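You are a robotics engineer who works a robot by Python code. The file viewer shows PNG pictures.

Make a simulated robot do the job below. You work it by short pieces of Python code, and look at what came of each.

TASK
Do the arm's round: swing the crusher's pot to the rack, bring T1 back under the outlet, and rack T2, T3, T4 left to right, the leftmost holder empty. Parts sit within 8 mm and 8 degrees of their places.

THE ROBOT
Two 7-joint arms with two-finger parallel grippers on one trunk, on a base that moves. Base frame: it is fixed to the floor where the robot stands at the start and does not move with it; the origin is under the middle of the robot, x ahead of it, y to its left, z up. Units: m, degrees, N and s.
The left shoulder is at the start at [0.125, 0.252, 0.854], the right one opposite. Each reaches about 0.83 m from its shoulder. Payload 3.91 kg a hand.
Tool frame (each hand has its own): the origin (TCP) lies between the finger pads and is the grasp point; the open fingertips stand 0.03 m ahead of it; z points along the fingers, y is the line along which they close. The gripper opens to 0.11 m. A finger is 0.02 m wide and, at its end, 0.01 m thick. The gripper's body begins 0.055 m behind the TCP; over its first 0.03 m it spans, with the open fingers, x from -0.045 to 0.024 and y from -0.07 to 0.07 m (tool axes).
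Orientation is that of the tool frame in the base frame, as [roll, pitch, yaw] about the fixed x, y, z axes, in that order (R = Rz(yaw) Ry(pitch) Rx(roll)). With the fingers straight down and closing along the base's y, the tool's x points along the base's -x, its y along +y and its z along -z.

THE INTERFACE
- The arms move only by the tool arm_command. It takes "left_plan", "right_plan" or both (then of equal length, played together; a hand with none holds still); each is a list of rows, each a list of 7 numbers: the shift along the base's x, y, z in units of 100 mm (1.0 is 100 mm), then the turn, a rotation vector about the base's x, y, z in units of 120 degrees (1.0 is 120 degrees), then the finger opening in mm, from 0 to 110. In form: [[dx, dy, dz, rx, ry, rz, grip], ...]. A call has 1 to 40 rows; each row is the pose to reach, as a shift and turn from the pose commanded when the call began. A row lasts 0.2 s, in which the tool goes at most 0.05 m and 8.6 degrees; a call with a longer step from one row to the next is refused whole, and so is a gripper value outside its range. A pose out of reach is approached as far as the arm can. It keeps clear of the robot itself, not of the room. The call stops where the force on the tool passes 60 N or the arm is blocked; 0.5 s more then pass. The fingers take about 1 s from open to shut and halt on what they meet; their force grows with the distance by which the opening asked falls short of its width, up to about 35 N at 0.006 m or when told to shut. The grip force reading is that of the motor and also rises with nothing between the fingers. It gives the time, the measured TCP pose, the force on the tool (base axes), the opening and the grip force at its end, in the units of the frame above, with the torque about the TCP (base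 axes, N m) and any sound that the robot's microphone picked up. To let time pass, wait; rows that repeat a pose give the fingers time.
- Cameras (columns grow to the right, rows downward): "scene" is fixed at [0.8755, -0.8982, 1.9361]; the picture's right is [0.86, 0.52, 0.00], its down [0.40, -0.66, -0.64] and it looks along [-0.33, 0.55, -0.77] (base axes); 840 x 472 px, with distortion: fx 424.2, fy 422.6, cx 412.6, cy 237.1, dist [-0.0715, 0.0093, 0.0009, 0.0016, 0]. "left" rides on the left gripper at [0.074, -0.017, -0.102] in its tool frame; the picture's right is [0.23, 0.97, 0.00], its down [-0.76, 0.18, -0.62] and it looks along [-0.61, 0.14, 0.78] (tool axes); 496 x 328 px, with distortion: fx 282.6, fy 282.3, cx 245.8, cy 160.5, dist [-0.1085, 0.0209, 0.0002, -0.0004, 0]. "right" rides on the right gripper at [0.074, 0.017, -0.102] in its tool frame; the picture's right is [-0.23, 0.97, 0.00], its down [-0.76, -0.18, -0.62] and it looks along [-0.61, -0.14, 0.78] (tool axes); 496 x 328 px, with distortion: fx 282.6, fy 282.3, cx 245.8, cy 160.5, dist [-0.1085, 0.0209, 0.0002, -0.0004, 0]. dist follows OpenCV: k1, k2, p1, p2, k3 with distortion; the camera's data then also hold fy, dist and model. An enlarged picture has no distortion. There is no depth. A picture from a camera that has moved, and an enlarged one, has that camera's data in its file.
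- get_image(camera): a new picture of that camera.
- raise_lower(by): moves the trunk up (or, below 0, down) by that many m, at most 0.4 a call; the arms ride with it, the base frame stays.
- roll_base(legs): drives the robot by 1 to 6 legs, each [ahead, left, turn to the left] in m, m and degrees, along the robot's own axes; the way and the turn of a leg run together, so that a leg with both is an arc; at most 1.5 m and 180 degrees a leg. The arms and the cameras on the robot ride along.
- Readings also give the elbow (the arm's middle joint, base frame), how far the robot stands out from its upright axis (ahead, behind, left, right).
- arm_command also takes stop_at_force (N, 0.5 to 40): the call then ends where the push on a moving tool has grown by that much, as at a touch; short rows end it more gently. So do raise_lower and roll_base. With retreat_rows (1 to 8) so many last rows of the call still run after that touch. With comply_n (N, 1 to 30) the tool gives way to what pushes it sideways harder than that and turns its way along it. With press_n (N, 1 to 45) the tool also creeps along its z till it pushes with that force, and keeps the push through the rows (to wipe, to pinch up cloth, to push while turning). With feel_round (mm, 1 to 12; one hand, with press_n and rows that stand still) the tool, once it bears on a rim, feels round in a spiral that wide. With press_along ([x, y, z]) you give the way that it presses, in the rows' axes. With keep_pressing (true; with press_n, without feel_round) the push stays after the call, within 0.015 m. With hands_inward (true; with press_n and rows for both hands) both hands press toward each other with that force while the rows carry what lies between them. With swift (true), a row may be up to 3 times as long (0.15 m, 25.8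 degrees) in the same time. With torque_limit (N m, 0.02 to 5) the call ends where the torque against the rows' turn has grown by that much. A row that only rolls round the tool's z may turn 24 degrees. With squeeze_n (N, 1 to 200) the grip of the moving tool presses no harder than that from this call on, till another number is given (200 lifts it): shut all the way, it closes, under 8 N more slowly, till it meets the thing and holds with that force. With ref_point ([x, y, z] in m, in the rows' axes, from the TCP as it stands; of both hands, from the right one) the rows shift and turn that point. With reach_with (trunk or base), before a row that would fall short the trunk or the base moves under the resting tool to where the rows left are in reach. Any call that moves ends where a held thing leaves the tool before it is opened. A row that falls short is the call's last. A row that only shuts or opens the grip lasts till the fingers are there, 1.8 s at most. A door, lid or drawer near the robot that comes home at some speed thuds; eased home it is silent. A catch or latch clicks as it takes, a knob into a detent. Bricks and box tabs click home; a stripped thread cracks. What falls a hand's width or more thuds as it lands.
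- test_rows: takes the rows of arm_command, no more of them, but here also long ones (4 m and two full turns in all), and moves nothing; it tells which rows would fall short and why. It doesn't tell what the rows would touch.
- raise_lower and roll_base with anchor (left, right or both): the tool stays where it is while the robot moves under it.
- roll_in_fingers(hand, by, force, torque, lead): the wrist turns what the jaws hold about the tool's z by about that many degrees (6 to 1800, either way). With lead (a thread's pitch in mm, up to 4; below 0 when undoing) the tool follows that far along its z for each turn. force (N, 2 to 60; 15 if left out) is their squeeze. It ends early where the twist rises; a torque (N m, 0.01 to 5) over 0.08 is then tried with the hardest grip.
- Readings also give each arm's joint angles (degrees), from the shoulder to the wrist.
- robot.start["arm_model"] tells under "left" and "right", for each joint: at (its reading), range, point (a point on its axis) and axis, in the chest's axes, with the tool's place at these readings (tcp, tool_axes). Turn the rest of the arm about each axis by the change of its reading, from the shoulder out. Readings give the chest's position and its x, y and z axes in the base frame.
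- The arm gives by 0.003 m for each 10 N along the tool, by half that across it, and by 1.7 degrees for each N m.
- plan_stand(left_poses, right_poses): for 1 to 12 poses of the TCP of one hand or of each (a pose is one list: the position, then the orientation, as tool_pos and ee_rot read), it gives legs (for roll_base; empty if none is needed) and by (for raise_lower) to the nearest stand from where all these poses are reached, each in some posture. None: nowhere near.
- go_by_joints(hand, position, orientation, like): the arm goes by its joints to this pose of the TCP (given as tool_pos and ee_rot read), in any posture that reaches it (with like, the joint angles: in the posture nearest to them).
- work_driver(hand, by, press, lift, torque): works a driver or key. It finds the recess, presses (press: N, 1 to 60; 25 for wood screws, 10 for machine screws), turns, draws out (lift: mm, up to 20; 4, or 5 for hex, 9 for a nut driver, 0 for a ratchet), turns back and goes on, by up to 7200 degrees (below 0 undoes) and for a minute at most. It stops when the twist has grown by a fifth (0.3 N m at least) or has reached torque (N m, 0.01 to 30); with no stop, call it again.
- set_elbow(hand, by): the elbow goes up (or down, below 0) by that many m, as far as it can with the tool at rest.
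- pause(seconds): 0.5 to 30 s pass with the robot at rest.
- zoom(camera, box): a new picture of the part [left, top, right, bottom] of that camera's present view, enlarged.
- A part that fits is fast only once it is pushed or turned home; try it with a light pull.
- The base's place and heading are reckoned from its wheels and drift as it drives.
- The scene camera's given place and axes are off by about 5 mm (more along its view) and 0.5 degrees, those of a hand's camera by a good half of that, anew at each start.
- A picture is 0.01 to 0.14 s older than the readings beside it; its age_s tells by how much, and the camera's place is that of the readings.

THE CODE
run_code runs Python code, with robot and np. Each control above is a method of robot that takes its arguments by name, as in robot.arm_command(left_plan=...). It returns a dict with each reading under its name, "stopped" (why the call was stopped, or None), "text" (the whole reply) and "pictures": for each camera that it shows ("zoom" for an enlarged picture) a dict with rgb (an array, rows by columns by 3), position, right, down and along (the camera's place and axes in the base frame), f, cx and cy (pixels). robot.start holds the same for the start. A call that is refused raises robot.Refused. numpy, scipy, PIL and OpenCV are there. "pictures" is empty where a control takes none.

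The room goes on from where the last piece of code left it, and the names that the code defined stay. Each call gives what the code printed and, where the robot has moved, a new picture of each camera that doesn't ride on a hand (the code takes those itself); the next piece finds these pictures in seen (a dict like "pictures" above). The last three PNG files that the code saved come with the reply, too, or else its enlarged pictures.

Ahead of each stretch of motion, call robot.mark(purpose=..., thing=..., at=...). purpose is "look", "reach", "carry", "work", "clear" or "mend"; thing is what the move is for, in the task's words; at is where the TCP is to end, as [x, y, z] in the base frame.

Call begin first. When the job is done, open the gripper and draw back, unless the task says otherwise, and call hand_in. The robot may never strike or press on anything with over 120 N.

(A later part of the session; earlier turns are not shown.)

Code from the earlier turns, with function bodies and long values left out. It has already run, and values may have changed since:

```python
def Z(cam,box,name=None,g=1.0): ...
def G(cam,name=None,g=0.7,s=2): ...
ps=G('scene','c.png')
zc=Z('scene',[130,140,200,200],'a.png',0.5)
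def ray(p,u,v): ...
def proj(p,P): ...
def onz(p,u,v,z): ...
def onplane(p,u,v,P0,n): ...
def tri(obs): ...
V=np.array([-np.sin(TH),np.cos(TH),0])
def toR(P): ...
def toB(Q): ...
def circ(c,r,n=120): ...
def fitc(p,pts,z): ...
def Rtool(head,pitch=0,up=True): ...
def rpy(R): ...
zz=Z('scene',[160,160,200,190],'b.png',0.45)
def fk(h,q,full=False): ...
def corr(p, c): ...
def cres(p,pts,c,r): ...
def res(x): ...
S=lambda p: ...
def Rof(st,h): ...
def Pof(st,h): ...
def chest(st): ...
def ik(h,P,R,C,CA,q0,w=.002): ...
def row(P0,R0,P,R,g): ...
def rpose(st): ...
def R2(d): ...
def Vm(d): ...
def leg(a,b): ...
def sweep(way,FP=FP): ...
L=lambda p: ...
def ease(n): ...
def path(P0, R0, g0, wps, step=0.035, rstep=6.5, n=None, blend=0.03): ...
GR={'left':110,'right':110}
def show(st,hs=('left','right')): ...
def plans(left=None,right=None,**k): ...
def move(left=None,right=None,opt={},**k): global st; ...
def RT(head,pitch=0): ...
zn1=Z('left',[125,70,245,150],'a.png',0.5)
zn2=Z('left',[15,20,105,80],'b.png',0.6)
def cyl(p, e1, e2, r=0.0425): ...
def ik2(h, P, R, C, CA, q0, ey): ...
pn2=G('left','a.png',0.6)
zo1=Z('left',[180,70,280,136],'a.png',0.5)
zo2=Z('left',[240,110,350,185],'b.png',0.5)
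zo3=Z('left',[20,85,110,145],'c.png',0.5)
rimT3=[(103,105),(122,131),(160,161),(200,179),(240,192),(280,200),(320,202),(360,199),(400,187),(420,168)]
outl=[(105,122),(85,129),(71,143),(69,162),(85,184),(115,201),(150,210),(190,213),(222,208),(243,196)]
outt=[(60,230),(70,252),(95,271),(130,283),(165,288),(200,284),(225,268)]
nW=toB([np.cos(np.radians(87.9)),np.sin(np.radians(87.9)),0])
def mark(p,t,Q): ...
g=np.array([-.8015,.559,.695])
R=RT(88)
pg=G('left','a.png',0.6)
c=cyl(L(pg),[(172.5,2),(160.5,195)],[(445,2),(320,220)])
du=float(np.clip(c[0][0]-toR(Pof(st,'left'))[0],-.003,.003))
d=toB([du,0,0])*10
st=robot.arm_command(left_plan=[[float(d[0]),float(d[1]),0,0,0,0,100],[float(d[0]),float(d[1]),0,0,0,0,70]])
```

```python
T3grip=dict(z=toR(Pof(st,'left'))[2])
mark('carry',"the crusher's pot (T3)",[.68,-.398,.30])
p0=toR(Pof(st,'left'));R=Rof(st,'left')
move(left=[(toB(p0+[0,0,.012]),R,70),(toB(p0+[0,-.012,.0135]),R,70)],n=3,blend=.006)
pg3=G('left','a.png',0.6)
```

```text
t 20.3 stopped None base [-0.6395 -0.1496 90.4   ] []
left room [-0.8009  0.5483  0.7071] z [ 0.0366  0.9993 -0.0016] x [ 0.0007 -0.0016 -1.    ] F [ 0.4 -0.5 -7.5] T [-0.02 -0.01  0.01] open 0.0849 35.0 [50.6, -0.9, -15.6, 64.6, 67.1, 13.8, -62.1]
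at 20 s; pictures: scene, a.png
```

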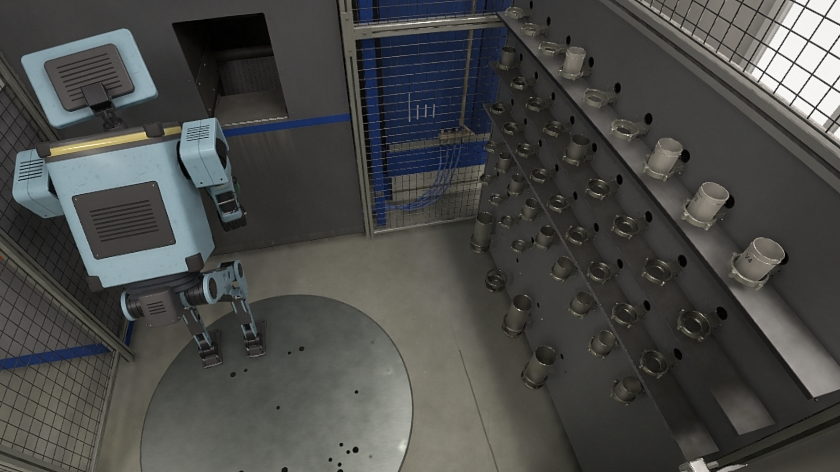

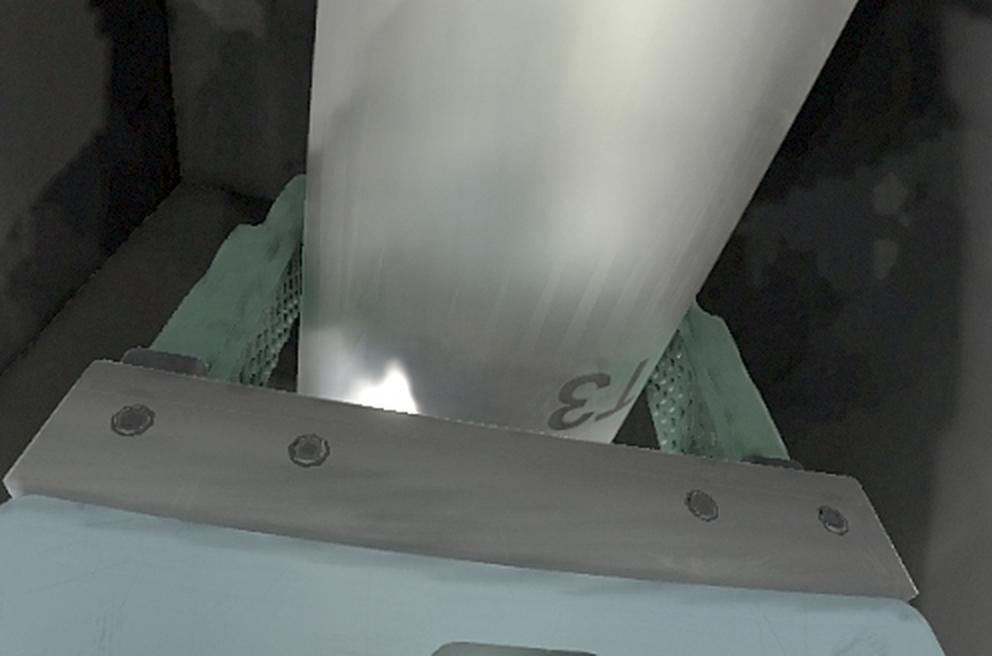

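```python
p0=toR(Pof(st,'left'));R=Rof(st,'left')
move(left=[(toB([-.806,.39,p0[2]]),R,70),(toB([-.85,.33,.715]),RT(90),70)],step=.025)
pn3=G('left','a.png',0.6)
for y in(.12,.17,.22):print('knee',onplane(S(ps),395,247,np.array([0,y,0]),np.array([0,1.,0])))
for y in(-.13,-.16,-.19):print('head',onplane(S(ps),429,168,np.array([0,y,0]),np.array([0,1.,0])),onplane(S(ps),448,110,np.array([0,-y,0]),np.array([0,1.,0])))
```

```text
t 23.0 stopped None base [-0.6395 -0.1496 90.4   ] []
left room [-0.851   0.3266  0.7168] z [-0.0017  1.      0.    ] x [-0.  0. -1.] F [ 1.   0.9 -8.9] T [ 0.11 -0.02  0.06] open 0.0829 34.7 [9.9, -1.2, -6.9, 108.8, 64.6, 6.5, -68.1]
knee [0.1604 0.12   0.4074]
knee [0.1253 0.17   0.332 ]
knee [0.0902 0.22   0.2566]
head [ 0.4582 -0.13    1.1966] [0.3756 0.13   1.203 ]
head [ 0.4745 -0.16    1.2256] [0.361  0.16   1.1815]
head [ 0.4907 -0.19    1.2546] [0.3465 0.19   1.1601]
at 23 s; pictures: scene, a.png
```

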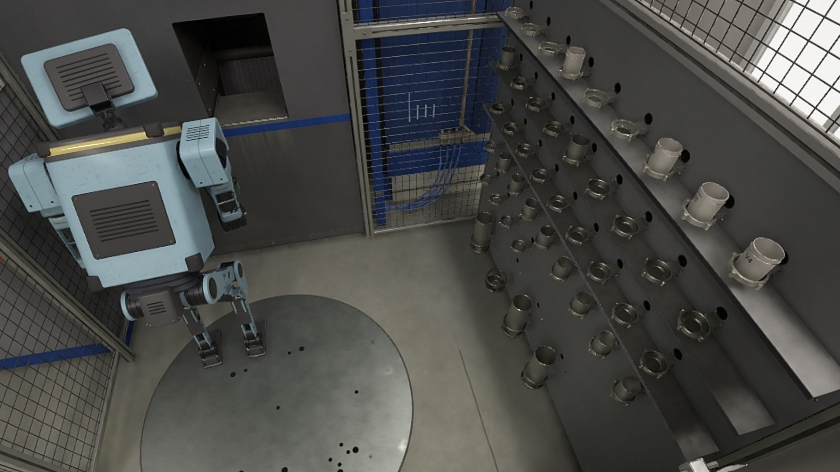

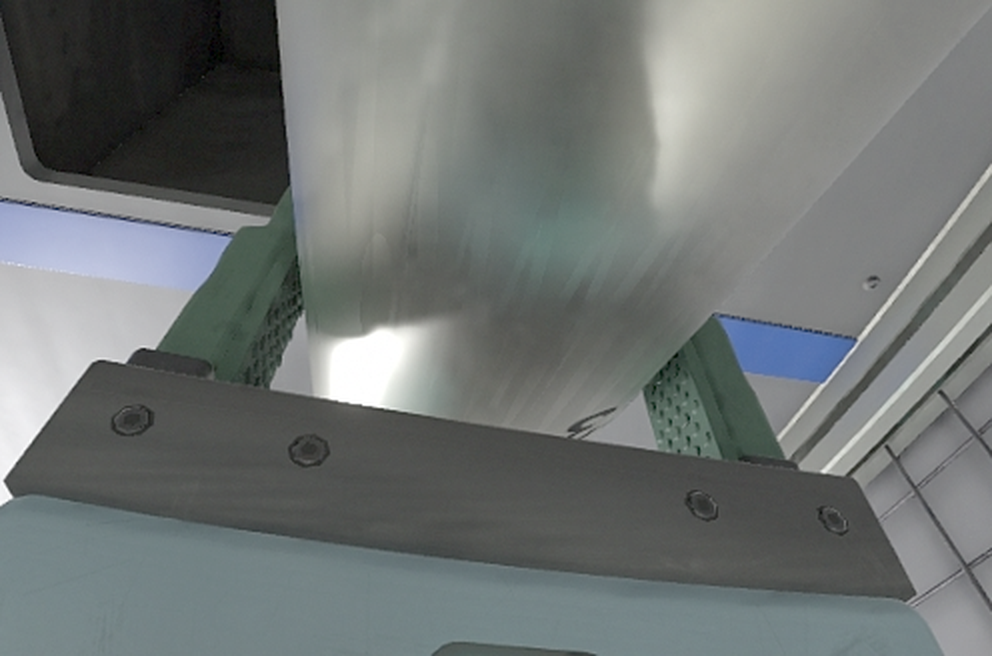

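```python
print(st['text'])
def cyl3(p,e1,e2,r=.0425):
    ns=[]
    for e in(e1,e2):
        D=np.array([ray(p,u,v)[1] for u,v in e]);ns.append(np.linalg.svd(D)[2][-1] if len(D)>2 else np.cross(*D)/np.linalg.norm(np.cross(*D)))
    if ns[0]@ray(p,*e2[0])[1]<0:ns[0]=-ns[0]
    if ns[1]@ray(p,*e1[0])[1]<0:ns[1]=-ns[1]
    a=np.cross(*ns);a/=np.linalg.norm(a);a*=np.sign(a[2])
    X=np.linalg.solve(np.array([ns[0],ns[1],a]),[r,r,0])+p['position']
    return X,a
def intool(p,h,X,a):
    # axis in the tool frame, from the nominal camera pose in the picture
    Mt=CAMT[h];M=np.c_[p['right'],p['down'],p['along']];R=M@Mt[1].T;P=np.array(p['position'])-R@Mt[0]
    Xt=R.T@(X-P);at=R.T@a;return Xt-at*Xt[0]/at[0],at
CAMT={}
for h in('left','right'):
    p=G(h);R=Rof(st,h);CAMT[h]=(R.T@(p['position']-Pof(st,h)),R.T@np.c_[p['right'],p['down'],p['along']])
print(intool(pg3,'left',*cyl3(L(pg3),[(158.5,2),(149.5,195)],[(428,2),(306,221)])))
X,a=cyl3(L(pn3),[(138.5,2),(157.5,196)],[(494,2),(358,157)]);print(intool(pn3,'left',X,a),toR(a))
Z('left',[250,150,400,250],'a.png',.7)
Z('left',[0,0,180,120],'b.png',.5)
Z('scene',[0,120,260,380],'c.png',.6)
```

```text
t: 23.0
left_tool_pos: [-0.8433, -0.3459, 0.7168]
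left_ee_rot: [-1.3, 90.0, 132.1]
left_force: [0.1, 1.3, -8.9]
left_torque: [0.1, 0.06, 0.06]
left_opening: 0.0829
left_gripper_force: 34.7
left_joint angles: [9.9, -1.2, -6.9, 108.8, 64.6, 6.5, -68.1]
left_elbow: [-0.5268, -0.7265, 0.7577]
right_tool_pos: [-0.5386, -0.151, 0.6438]
right_ee_rot: [-179.9, 0.0, -46.4]
right_force: [-1.2, -0.2, -0.7]
right_torque: [-0.01, 0.03, 0.0]
right_opening: 0.11
right_gripper_force: 0.1
right_joint angles: [33.8, -4.3, -14.9, 108.2, -3.8, -111.6, 13.7]
right_elbow: [-0.2885, -0.3101, 0.7471]
left joints allow a turn about the tool's z of: [110.0, -250.0]
trunk travel left (down, up): [-0.341, 0.173]
robot x, y, heading: [-0.3628, -0.5474, 133.7]
stands out: [0.506, 0.308, 0.308, 0.311]
chest position: [-0.4062, -0.5046, 1.0885]
chest axes: [[-0.5898, 0.6186, -0.5191], [-0.7237, -0.6902, -0.0003], [-0.3585, 0.3755, 0.8547]]
(array([ 0.    , -0.0034,  0.0083]), array([-1.    , -0.0056,  0.007 ]))
(array([ 0.    , -0.0031,  0.0091]), array([-0.9581,  0.0135,  0.2863])) [-0.0141  0.2863  0.958 ]
at 23 s; pictures: a.png, b.png, c.png
```

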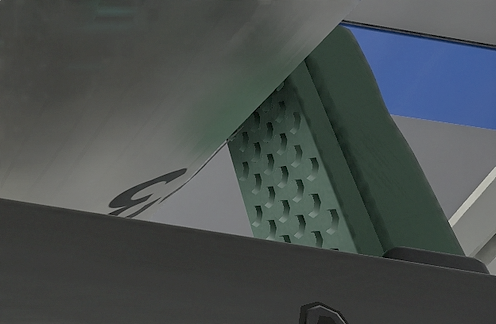

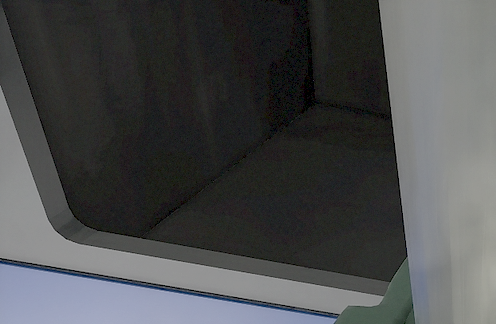

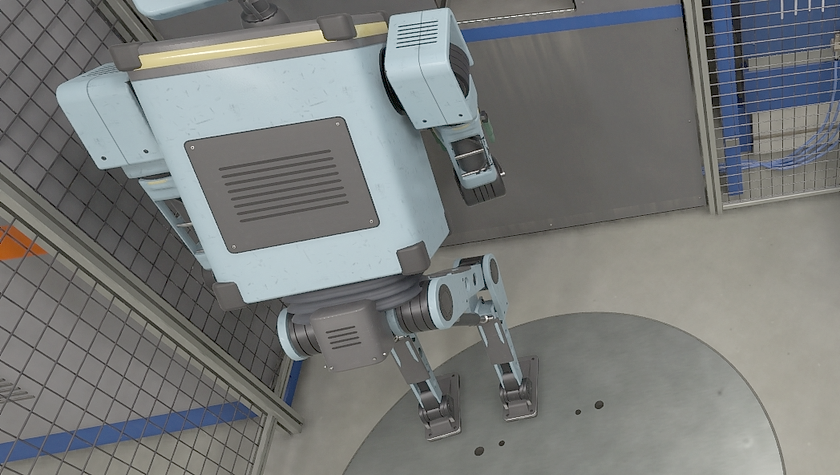

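```python
mark('mend',"the crusher's pot (T3)",[-.86,.33,.745])
move(left=[(toB([-.86,.33,.745]),RT(90,-16.3),70)],rstep=4)
pn4=G('left','a.png',0.6)
for u,v in[(131,121),(222,109)]:
    print([toR(onz(S(zc),u,v,z)) for z in(.755,.76,.765)])
```

```text
t 24.2 stopped None base [-0.6394 -0.1496 90.4   ] []
left room [-0.8585  0.3326  0.7425] z [0.0051 0.9603 0.279 ] x [ 0.001   0.279  -0.9603] F [ 0.1 -0.9 -7.8] T [-0.03  0.01 -0.01] open 0.0829 34.3 [17.5, 18.2, -23.3, 102.4, 57.1, 34.6, -48.4]
[array([-0.9309,  0.4786,  0.755 ]), array([-0.9269,  0.4712,  0.76  ]), array([-0.9228,  0.4639,  0.765 ])]
[array([-0.8811,  0.4794,  0.755 ]), array([-0.8773,  0.4721,  0.76  ]), array([-0.8735,  0.4648,  0.765 ])]
at 24 s; pictures: scene, a.png
```

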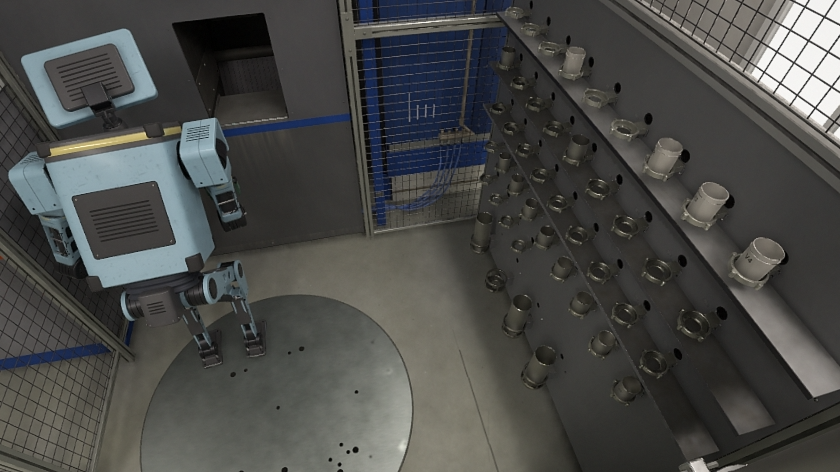

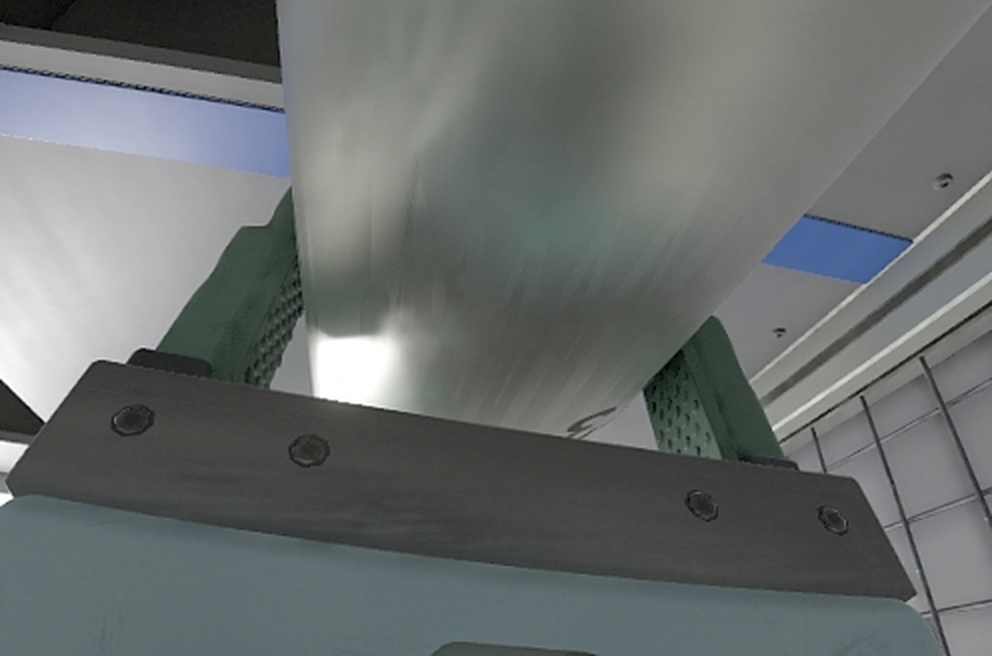

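```python
FP2=np.array([(.535,.27),(.46,-.22),(.05,.39),(0,.32),(.1,-.311),(-.308,.2),(-.308,-.2)])
way=[[-.660,-.147,92.3],[-.52,-.33,62],[-.10,-.42,0]]
sweep(way,FP2)
mark('carry',"the crusher's pot (T3)",[.68,-.398,.30])
st=robot.roll_base(legs=[leg(a,b) for a,b in zip(way[:-1],way[1:])]);show(st)
pl=G('left','a.png',0.6);pr2=G('right','b.png',0.6)
zc2=Z('scene',[130,140,200,200],'c.png',0.5)
```

```text
[-0.149, -0.1793, -30.3] u -1.052 -0.11 v -0.696 0.377
[0.3295, -0.3083, -62.0] u -0.841 0.435 v -0.731 0.277
t 29.4 stopped None base [-0.0892 -0.4328  0.6   ] []
left room [ 0.3883 -0.2098  0.7427] z [0.9593 0.002  0.2823] x [ 0.2823 -0.0015 -0.9593] F [ 0.3 -0.8 -8.4] T [-0.03  0.06  0.03] open 0.0829 35.3 [17.6, 18.2, -23.4, 102.2, 56.9, 34.9, -48.1]
right room [ 0.3167 -0.5735  0.6449] z [ 0.0017  0.     -1.    ] x [-0.9999 -0.0122 -0.0017] F [-0.8 -0.2 -0.6] T [ 0.05 -0.03 -0.04] open 0.11 0.1 [33.9, -4.3, -14.9, 108.3, -3.8, -111.8, 13.7]
at 29 s; pictures: scene, a.png, b.png, c.png
```

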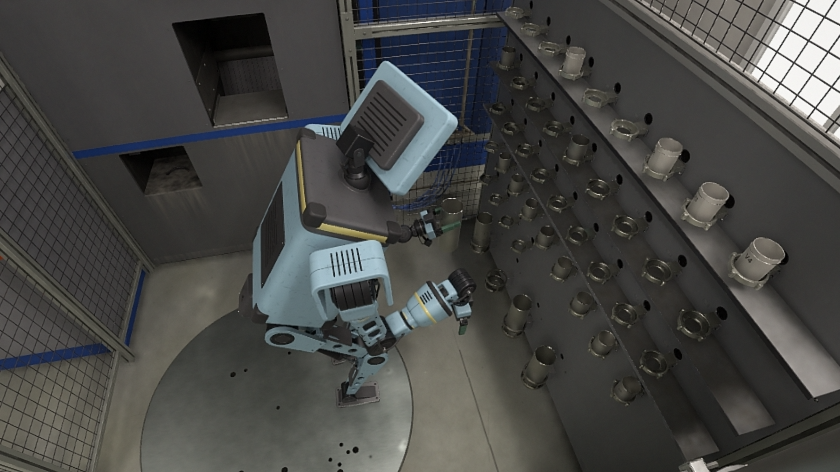

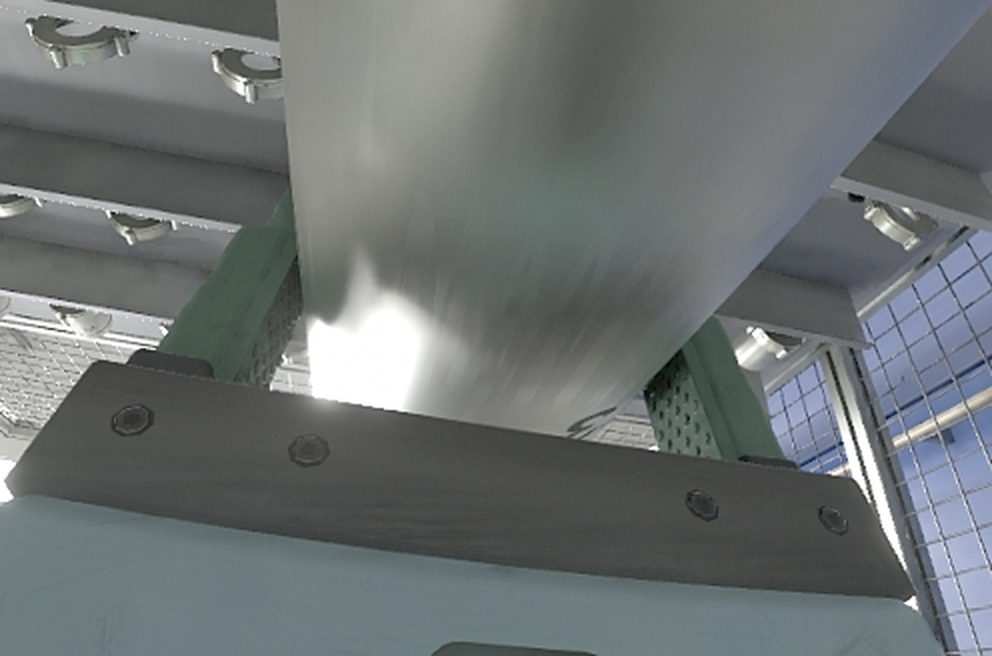

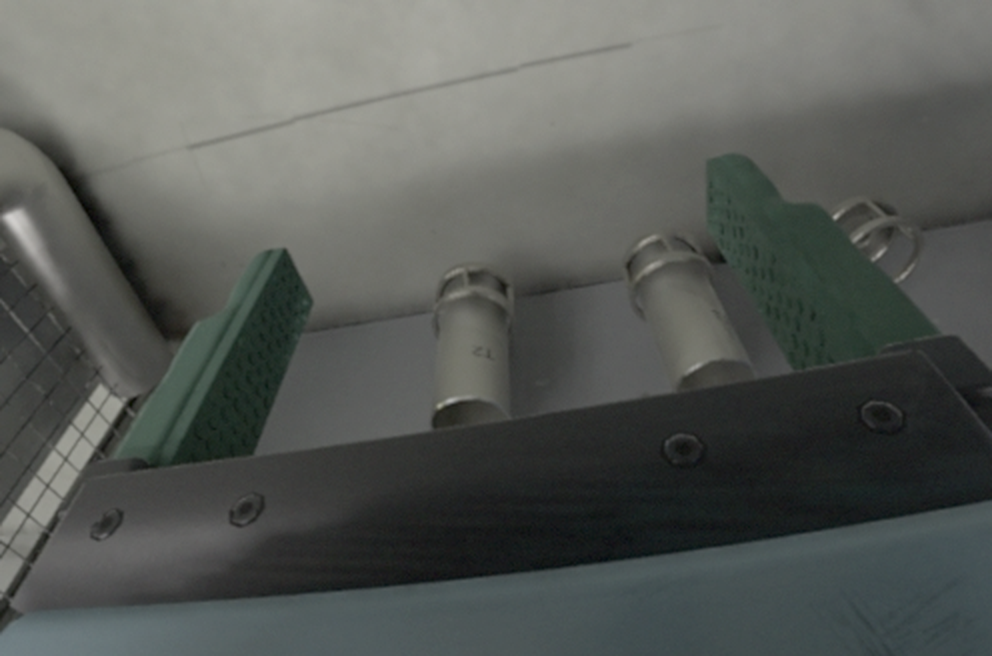

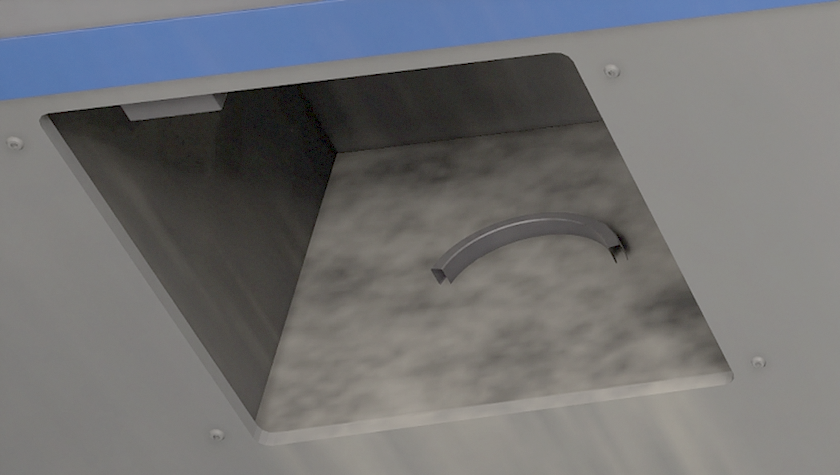

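```python
za=Z('scene',[155,165,195,188],'a.png',0.5)
zh=Z('scene',[410,190,490,255],'b.png',0.6)
zr1=Z('right',[205,105,385,225],'c.png',0.6)
```

```text
at 29 s; pictures: a.png, b.png, c.png
```

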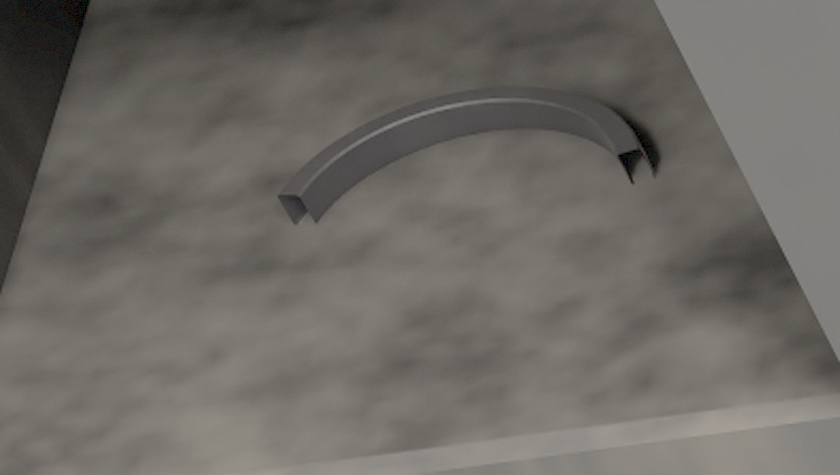

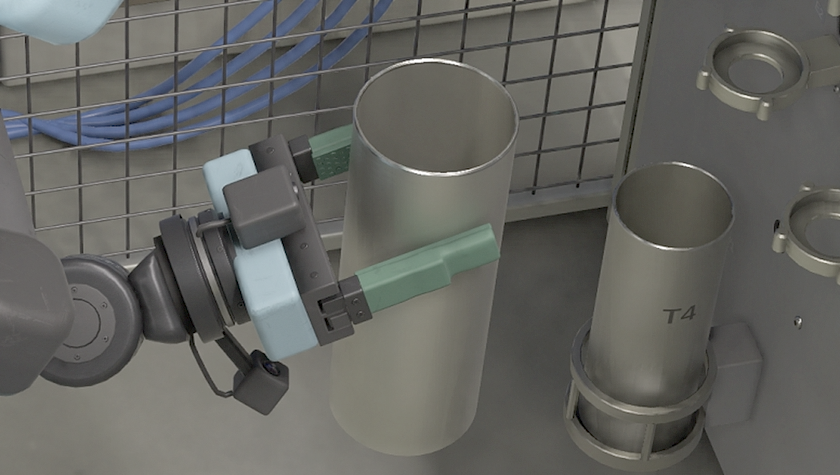

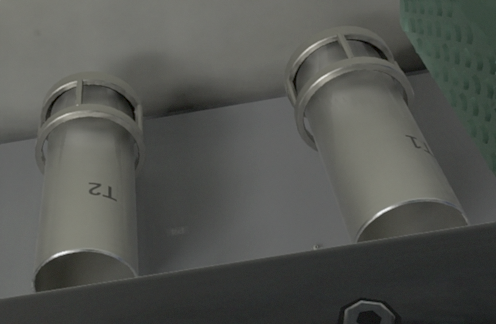

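```python
arc=[(317,222),(335,200),(360,180),(400,157),(450,139),(500,130),(540,129),(580,136),(610,150),(633,183)]
c,r,e=fitc(S(za),arc,.515);print('arc',toR(c),r,e);SEAT=toR(c)
print('front edge',toR(onz(S(za),430,470,.515)),toR(onz(S(za),838,417,.515)),'back',toR(onz(S(zc2),337,153,.515)))
X,a=cyl3(S(zh),[(353,130),(331,400)],[(518,135),(476,405)]);print('held',toR(a),toR(X+a*(.7427-X[2])/a[2]))
rimH=[(425,58),(385,68),(360,92),(353,118),(367,149),(400,170),(440,177),(480,170),(510,146),(519,118),(505,88),(470,65)]
botH=[(333,412),(345,432),(370,448),(405,456),(440,451),(465,433)]
for z in(.79,.80,.81):c,r,e=fitc(S(zh),rimH,z);print('rim',toR(c),r,e)
for z in(.555,.565,.575):c,r,e=fitc(S(zh),botH,z);print('bot',toR(c),r,e)
print('T2',cyl(zr1,[(43,170),(35,275)],[(137,170),(139,270)]))
print('T1',cyl(zr1,[(317,148),(354,235)],[(414,118),(468,218)]))
print('floor',toR(onz(pr2,155,166,0)),toR(onz(pr2,494,110,0)))
c,r,e=fitc(zr1,[(34,280),(45,261),(65,251),(88,249),(110,254),(130,265)],.353);print(toR(c),r)
c,r,e=fitc(zr1,[(355,238),(368,217),(390,204),(415,198),(440,200),(462,212)],.353);print(toR(c),r)
```

```text
arc [-0.8232  0.5855  0.515 ] 0.05525969735540681 0.00027935886557098333
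front edge [-0.8174  0.4612  0.515 ] [-0.6858  0.4599  0.515 ] back [-0.9765  0.7624  0.515 ]
held [-0.0313 -0.1167  0.9927] [ 0.4014 -0.1792  0.7427]
rim [ 0.4018 -0.1774  0.79  ] 0.043154477995471854 0.0006795088058623236
rim [ 0.3985 -0.1868  0.8   ] 0.04277652370393739 0.0006735575517923392
rim [ 0.3952 -0.1961  0.81  ] 0.0423985694124064 0.0006676062977638425
bot [ 0.4011 -0.1741  0.555 ] 0.042588434827083944 0.00042247617845372204
bot [ 0.3983 -0.1819  0.565 ] 0.042279103656131294 0.0004194076210945405
bot [ 0.3956 -0.1896  0.575 ] 0.04196977248514064 0.00041633906383712477
T2 (array([ 0.6752, -0.6742]), array([-20.82, -20.41]), array([-9.58, -9.78]))
T1 (array([ 0.6939, -0.4204]), array([11.49, 12.11]), array([22.18, 22.18]))
floor [ 0.783 -0.999  0.   ] [0.7957 0.1357 0.    ]
[ 0.683  -0.6767  0.353 ] 0.0418209657625373
[ 0.6835 -0.4254  0.353 ] 0.0413710516632223
at 29 s; pictures: none, as the robot has not moved
```

```python
def rob(x,y,z):
    p=rpose(st);return np.r_[p[:2]+R2(p[2])@[x,y],z]
def gbj(h,Q,R,q0,eys=(.29,.32,.35)):
    global st
    C,CA=chest(st)
    for ey in eys:
        q,e=ik2(h,toB(Q),R,C,CA,q0,ey);print(q,e)
        try:
            st=robot.go_by_joints(hand=h,position=[float(v) for v in toB(Q)],orientation=[float(v) for v in rpy(R)],like=[float(v) for v in q]);show(st,[h]);return
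        except robot.Refused as ex:print(ex)
    raise RuntimeError('no way')
mark('reach','T1',[.68,-.425,.295])
gbj('right',rob(.49,-.06,.635),RT(23),[20,0,-30,90,-30,25,30])
st=robot.raise_lower(by=-0.34);show(st);print(st['text'])
```

```text
[ 26.9488   9.4568 -34.3117  83.5604  42.6172  18.9905 -35.5437] 1.458784301180161e-13
t 33.4 stopped None base [-0.0889 -0.4332  0.6   ] []
right room [ 0.4013 -0.4864  0.6339] z [ 0.9205  0.3907 -0.001 ] x [-0.0022  0.0027 -1.    ] F [-0.1  0.1 -0.1] T [-0.01 -0.01  0.02] open 0.11 0.1 [26.8, 9.6, -34.4, 83.5, 42.4, 19.1, -35.0]
t 36.7 stopped None base [-0.0889 -0.4331  0.6   ] []
left room [ 0.387  -0.2098  0.5209] z [0.9598 0.0021 0.2807] x [ 0.2807 -0.0024 -0.9598] F [ 0.4 -0.3 -8.3] T [-0.02 -0.01 -0.03] open 0.0829 34.7 [21.5, 19.6, -22.9, 109.2, 54.3, 37.0, -48.0]
right room [ 0.4032 -0.4885  0.4125] z [ 0.9198  0.3923 -0.0032] x [-0.0025 -0.0025 -1.    ] F [-0.8 -0.3  0. ] T [-0.02 -0.02 -0.01] open 0.11 0.0 [30.7, 10.3, -33.2, 91.6, 40.6, 19.0, -37.8]
t: 36.7
left_tool_pos: [0.4255, 0.1127, 0.5209]
left_ee_rot: [-0.6, 73.7, 42.8]
left_force: [0.5, 0.1, -8.3]
left_torque: [-0.01, -0.02, -0.03]
left_opening: 0.0829
left_gripper_force: 34.7
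left_joint angles: [21.5, 19.6, -22.9, 109.2, 54.3, 37.0, -48.0]
left_elbow: [0.009, -0.1032, 0.5435]
right_tool_pos: [0.6285, -0.079, 0.4125]
right_ee_rot: [-158.2, 89.8, -91.8]
right_force: [-0.4, -0.8, 0.0]
right_torque: [0.0, -0.03, -0.01]
right_opening: 0.11
right_gripper_force: 0.0
right_joint angles: [30.7, 10.3, -33.2, 91.6, 40.6, 19.0, -37.8]
right_elbow: [0.4899, -0.5339, 0.523]
right hand out of reach, approached as far as the arm can: row 1 (row 1: the arm would meet the robot's body; short by 0.118 m and 0.0 degrees)
trunk travel left (down, up): [-0.119, 0.396]
robot x, y, heading: [0.2323, -0.3762, 43.9]
stands out: [0.544, 0.322, 0.423, 0.366]
chest position: [0.3125, -0.2971, 0.8632]
chest axes: [[0.5186, 0.5001, -0.6935], [-0.6942, 0.7197, -0.0002], [0.4991, 0.4816, 0.7204]]
at 37 s; pictures: scene
```

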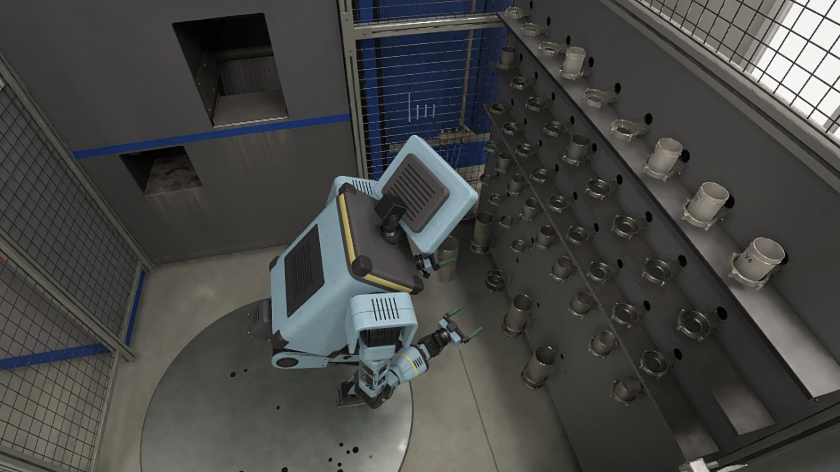

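```python
def pose(Q,R):return [float(v) for v in np.r_[toB(Q),rpy(R)]]
H3=np.array([.685,-.425,0])
def tcp(H,head,z,back=.006):return np.array([H[0]-back*np.cos(np.radians(head)),H[1]-back*np.sin(np.radians(head)),z])
for hd in(15,25,35,45):
    rp=[pose(tcp(H3,hd,.295),RT(hd)),pose(tcp(H3,hd,.31,.09),RT(hd)),pose(tcp(H3,hd,.38),RT(hd))]
    lp=[pose(tcp(H3,-hd,.295),RT(-hd,-16.3)),pose(tcp(H3,-hd,.31,.09),RT(-hd,-16.3)),pose(tcp(H3,-hd,.38),RT(-hd,-16.3))]
    f=lambda r:r['text'].replace('\n',' ')
    print(hd,f(robot.plan_stand(right_poses=rp)),'|',f(robot.plan_stand(left_poses=lp)),'|',f(robot.plan_stand(left_poses=lp,right_poses=rp)))
Z('scene',[260,270,500,420],'a.png',.6)
pr3=G('right','b.png',.6)
```

```text
15 legs: [[0.225, 0.375, 0.0], [0.0, 0.0, 15.0]] by: -0.1 | legs: [[0.3, -0.15, 0.0]] by: -0.1 | legs: None by: None
25 legs: [[0.225, 0.375, 0.0], [0.0, 0.0, 15.0]] by: -0.1 | legs: [[0.3, -0.15, 0.0]] by: -0.1 | legs: None by: None
35 legs: [[0.375, -0.075, 0.0], [0.0, 0.0, 60.0]] by: -0.1 | legs: [[0.3, -0.075, 0.0], [0.0, 0.0, -15.0]] by: -0.1 | legs: None by: None
45 legs: [[0.3, -0.075, 0.0], [0.0, 0.0, 15.0]] by: -0.1 | legs: [[0.3, -0.075, 0.0], [0.0, 0.0, -15.0]] by: -0.1 | legs: [[0.3, -0.075, 0.0], [0.0, 0.0, 15.0]] by: -0.1
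at 37 s; pictures: scene, a.png, b.png
```

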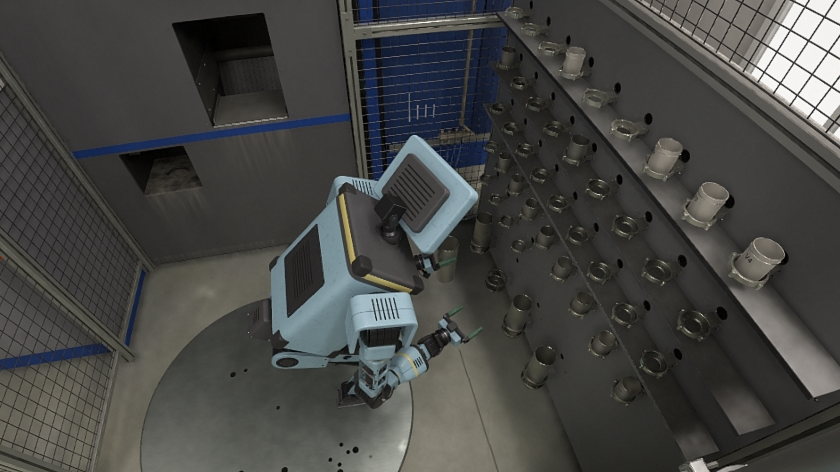

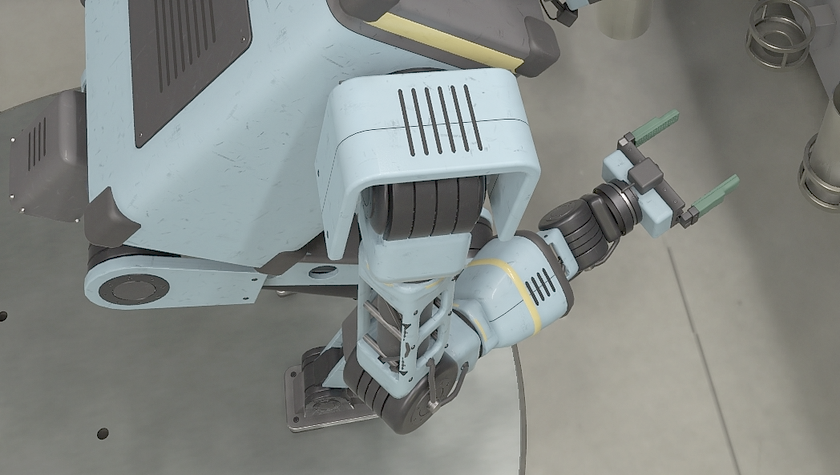

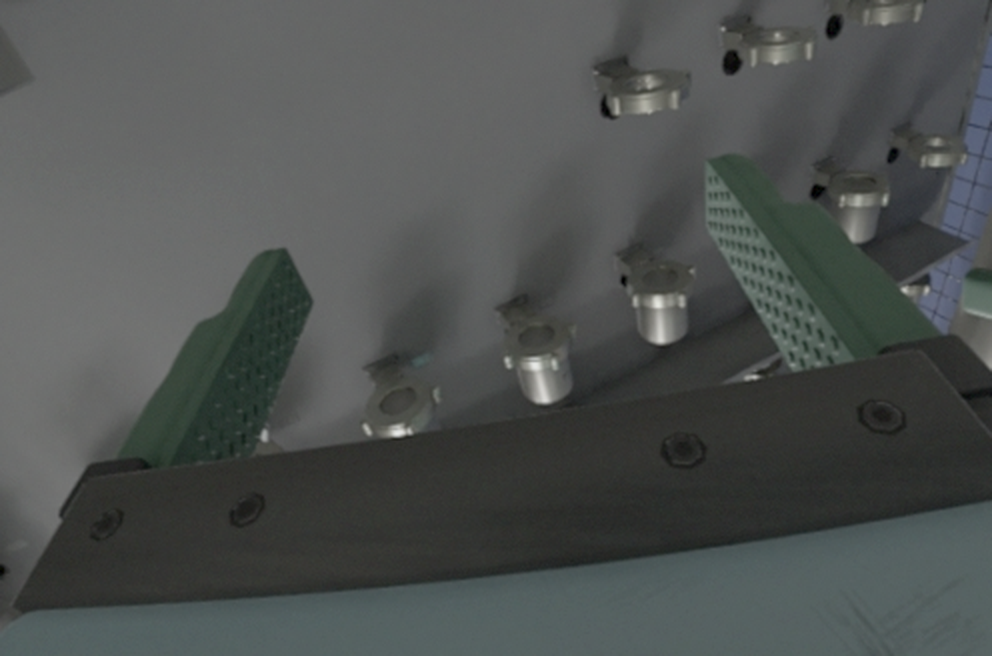

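```python
move(left=[(toB(rob(.485,.19,.52)),RT(-28,-16.3),70)],right=[(toB(rob(.48,-.115,.4135)),RT(38),110)],rstep=5)
st=robot.raise_lower(by=-0.118);show(st);print(st['text'].split('right_elbow')[1])
zk=Z('scene',[380,140,560,380],'a.png',.6)
pr3=G('right','b.png',.6)
```

```text
t 39.1 stopped None base [-0.0889 -0.4332  0.6   ] []
left room [ 0.395  -0.238   0.5197] z [ 0.8486 -0.4494  0.279 ] x [ 0.2468 -0.1301 -0.9603] F [ 0.4  1.  -8.4] T [0.   0.   0.01] open 0.0829 34.6 [34.0, 40.8, -38.0, 106.3, 45.9, 36.1, -20.9]
right room [ 0.3892 -0.5414  0.4137] z [0.7869 0.617  0.0024] x [ 0.0003  0.0035 -1.    ] F [-0.1  0.8  0.6] T [-0.    0.03 -0.02] open 0.11 0.1 [40.1, 33.2, -47.3, 94.0, 39.5, 24.2, -17.5]
t 41.1 stopped None base [-0.0889 -0.4331  0.6   ] []
left room [ 0.3959 -0.2381  0.4024] z [ 0.8486 -0.4495  0.279 ] x [ 0.247  -0.1297 -0.9603] F [-0.3 -0.1 -7.7] T [-0.01  0.01  0.  ] open 0.0829 35.1 [26.8, 32.4, -25.6, 106.9, 23.5, 32.8, -5.5]
right room [ 0.3915 -0.5411  0.2953] z [0.7891 0.6143 0.0011] x [ 0.0001  0.0017 -1.    ] F [ 1.   0.2 -0.3] T [-0.01 -0.01  0.01] open 0.11 0.0 [34.6, 28.3, -37.6, 94.3, 17.3, 23.3, -2.5]
: [0.5843, -0.5803, 0.4444]
trunk travel left (down, up): [-0.001, 0.514]
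robot x, y, heading: [0.2323, -0.3762, 43.9]
stands out: [0.542, 0.308, 0.497, 0.473]
chest position: [0.3338, -0.2771, 0.7568]
chest axes: [[0.4854, 0.4681, -0.7384], [-0.6942, 0.7197, -0.0002], [0.5314, 0.5127, 0.6743]]
at 41 s; pictures: scene, a.png, b.png
```

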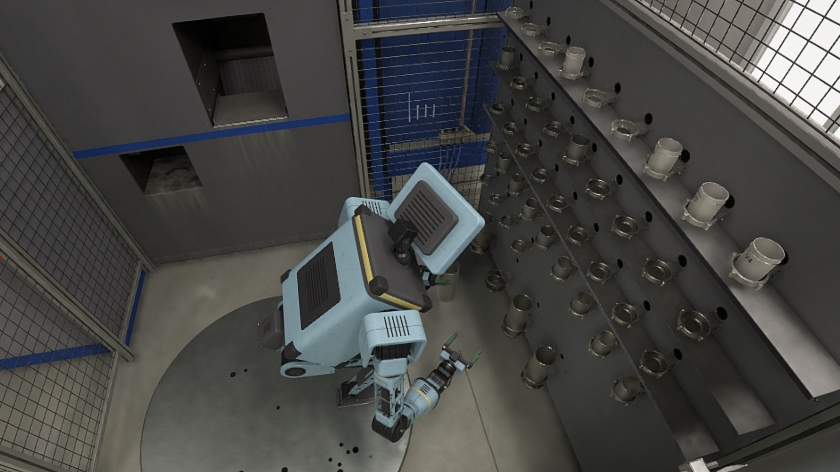

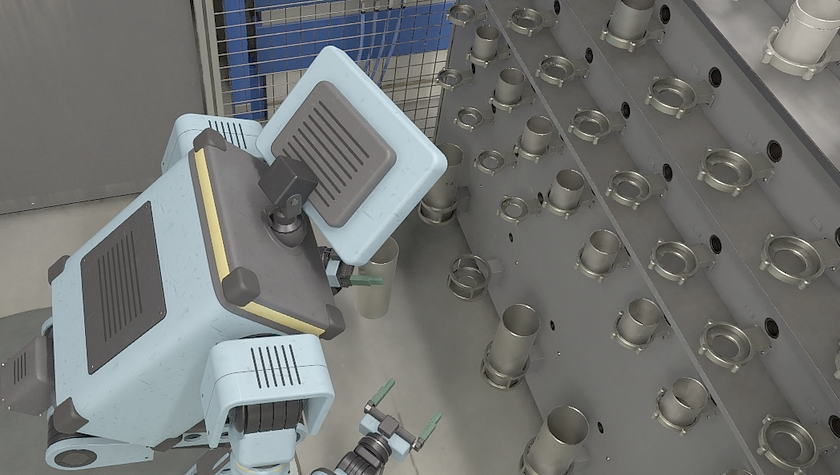

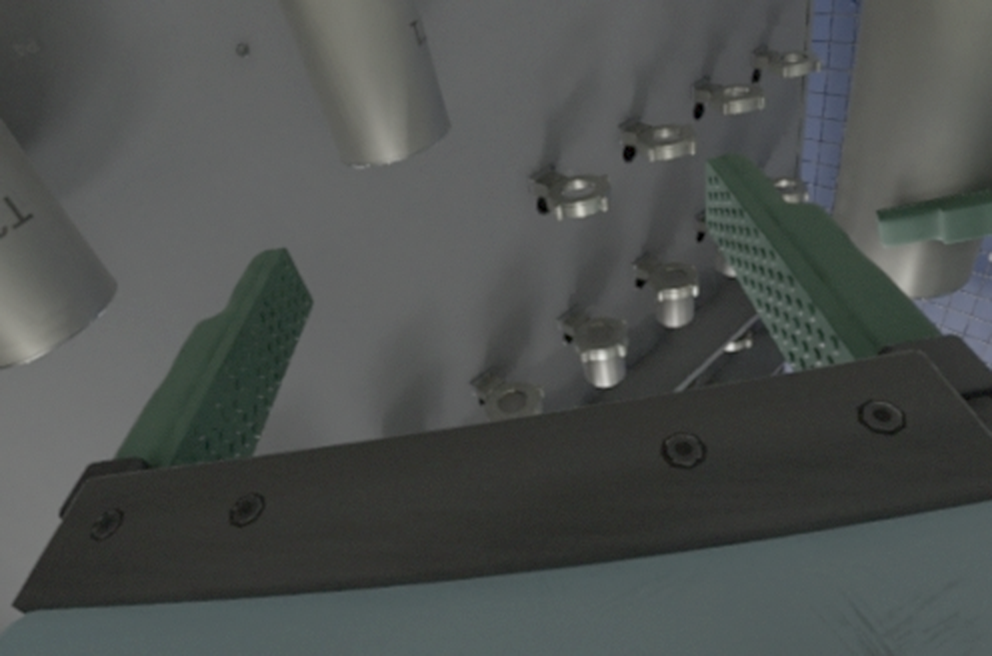

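```python
for w in(.13,.15,.17,.19):
    print(w,toR(onplane(S(zk),332,46,toB([0,-.40+w,0]),V)),toR(onplane(S(zk),447,163,toB([0,-.40-w,0]),V)))
print('T1',cyl(pr3,[(142,2),(169,76)],[(206,2),(224,60)]))
for x in(.58,.61,.64):
  for y in(0,.03):
    H=rob(x,y,0)
    for hd in(30,):
        r=robot.test_rows(**plans(right=[(toB(tcp(H,hd,.295,.09)),RT(hd),110),(toB(tcp(H,hd,.295)),RT(hd),110),(toB(tcp(H,hd,.385)),RT(hd),110),(toB(rob(.48,-.2,.4)),RT(hd),110)],blend=.001))['text']
        l=robot.test_rows(**plans(left=[(toB(tcp(H,-hd,.385)),RT(-hd,-16.3),70),(toB(tcp(H,-hd,.28)),RT(-hd,-16.3),70)],blend=.001))['text']
        print(x,y,hd,r,'|',l)
```

```text
0.13 [ 0.2699 -0.27    1.0978] [ 0.3741 -0.53    1.0825]
0.15 [ 0.275  -0.25    1.0807] [ 0.3643 -0.55    1.1063]
0.17 [ 0.28   -0.23    1.0636] [ 0.3544 -0.57    1.1301]
0.19 [ 0.2851 -0.21    1.0465] [ 0.3446 -0.59    1.1538]
T1 (array([ 0.7031, -0.4175]), array([18.24, 17.79]), array([29.03, 29.28]))
0.58 0 30 every row is in reach | every row is in reach
0.58 0.03 30 every row is in reach | every row is in reach
0.61 0 30 every row is in reach | every row is in reach
0.61 0.03 30 every row is in reach | every row is in reach
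0.64 0 30 every row is in reach | every row is in reach
0.64 0.03 30 every row is in reach | every row is in reach
at 41 s; pictures: scene
```

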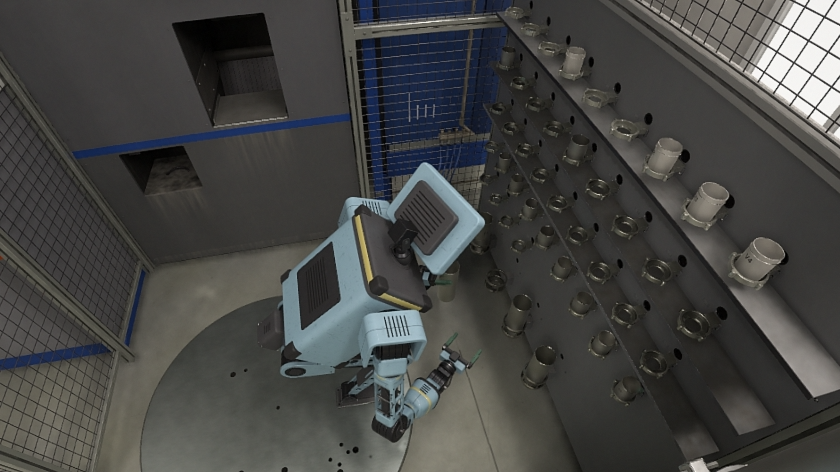

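```python
st=robot.roll_base(legs=[[.17,-.01,0]]);show(st)
pr4=G('right','a.png',.6)
zr2=Z('right',[130,0,340,140],'b.png',.6)
zs=Z('scene',[470,260,570,350],'c.png',.6)
```

```text
t 42.7 stopped None base [ 0.0814 -0.4409  0.6   ] []
left room [ 0.5633 -0.2455  0.4015] z [ 0.8486 -0.4494  0.279 ] x [ 0.2468 -0.1301 -0.9603] F [-0.1  0.6 -8.6] T [0.02 0.04 0.  ] open 0.0829 34.5 [26.8, 32.4, -25.6, 106.8, 23.6, 32.9, -5.5]
right room [ 0.5585 -0.5508  0.2956] z [0.7902 0.6129 0.001 ] x [-0.      0.0017 -1.    ] F [-0.3  0.1  0.6] T [ 0.01 -0.04  0.02] open 0.11 0.0 [34.7, 28.3, -37.7, 94.2, 17.3, 23.4, -2.5]
at 43 s; pictures: scene, a.png, b.png, c.png
```

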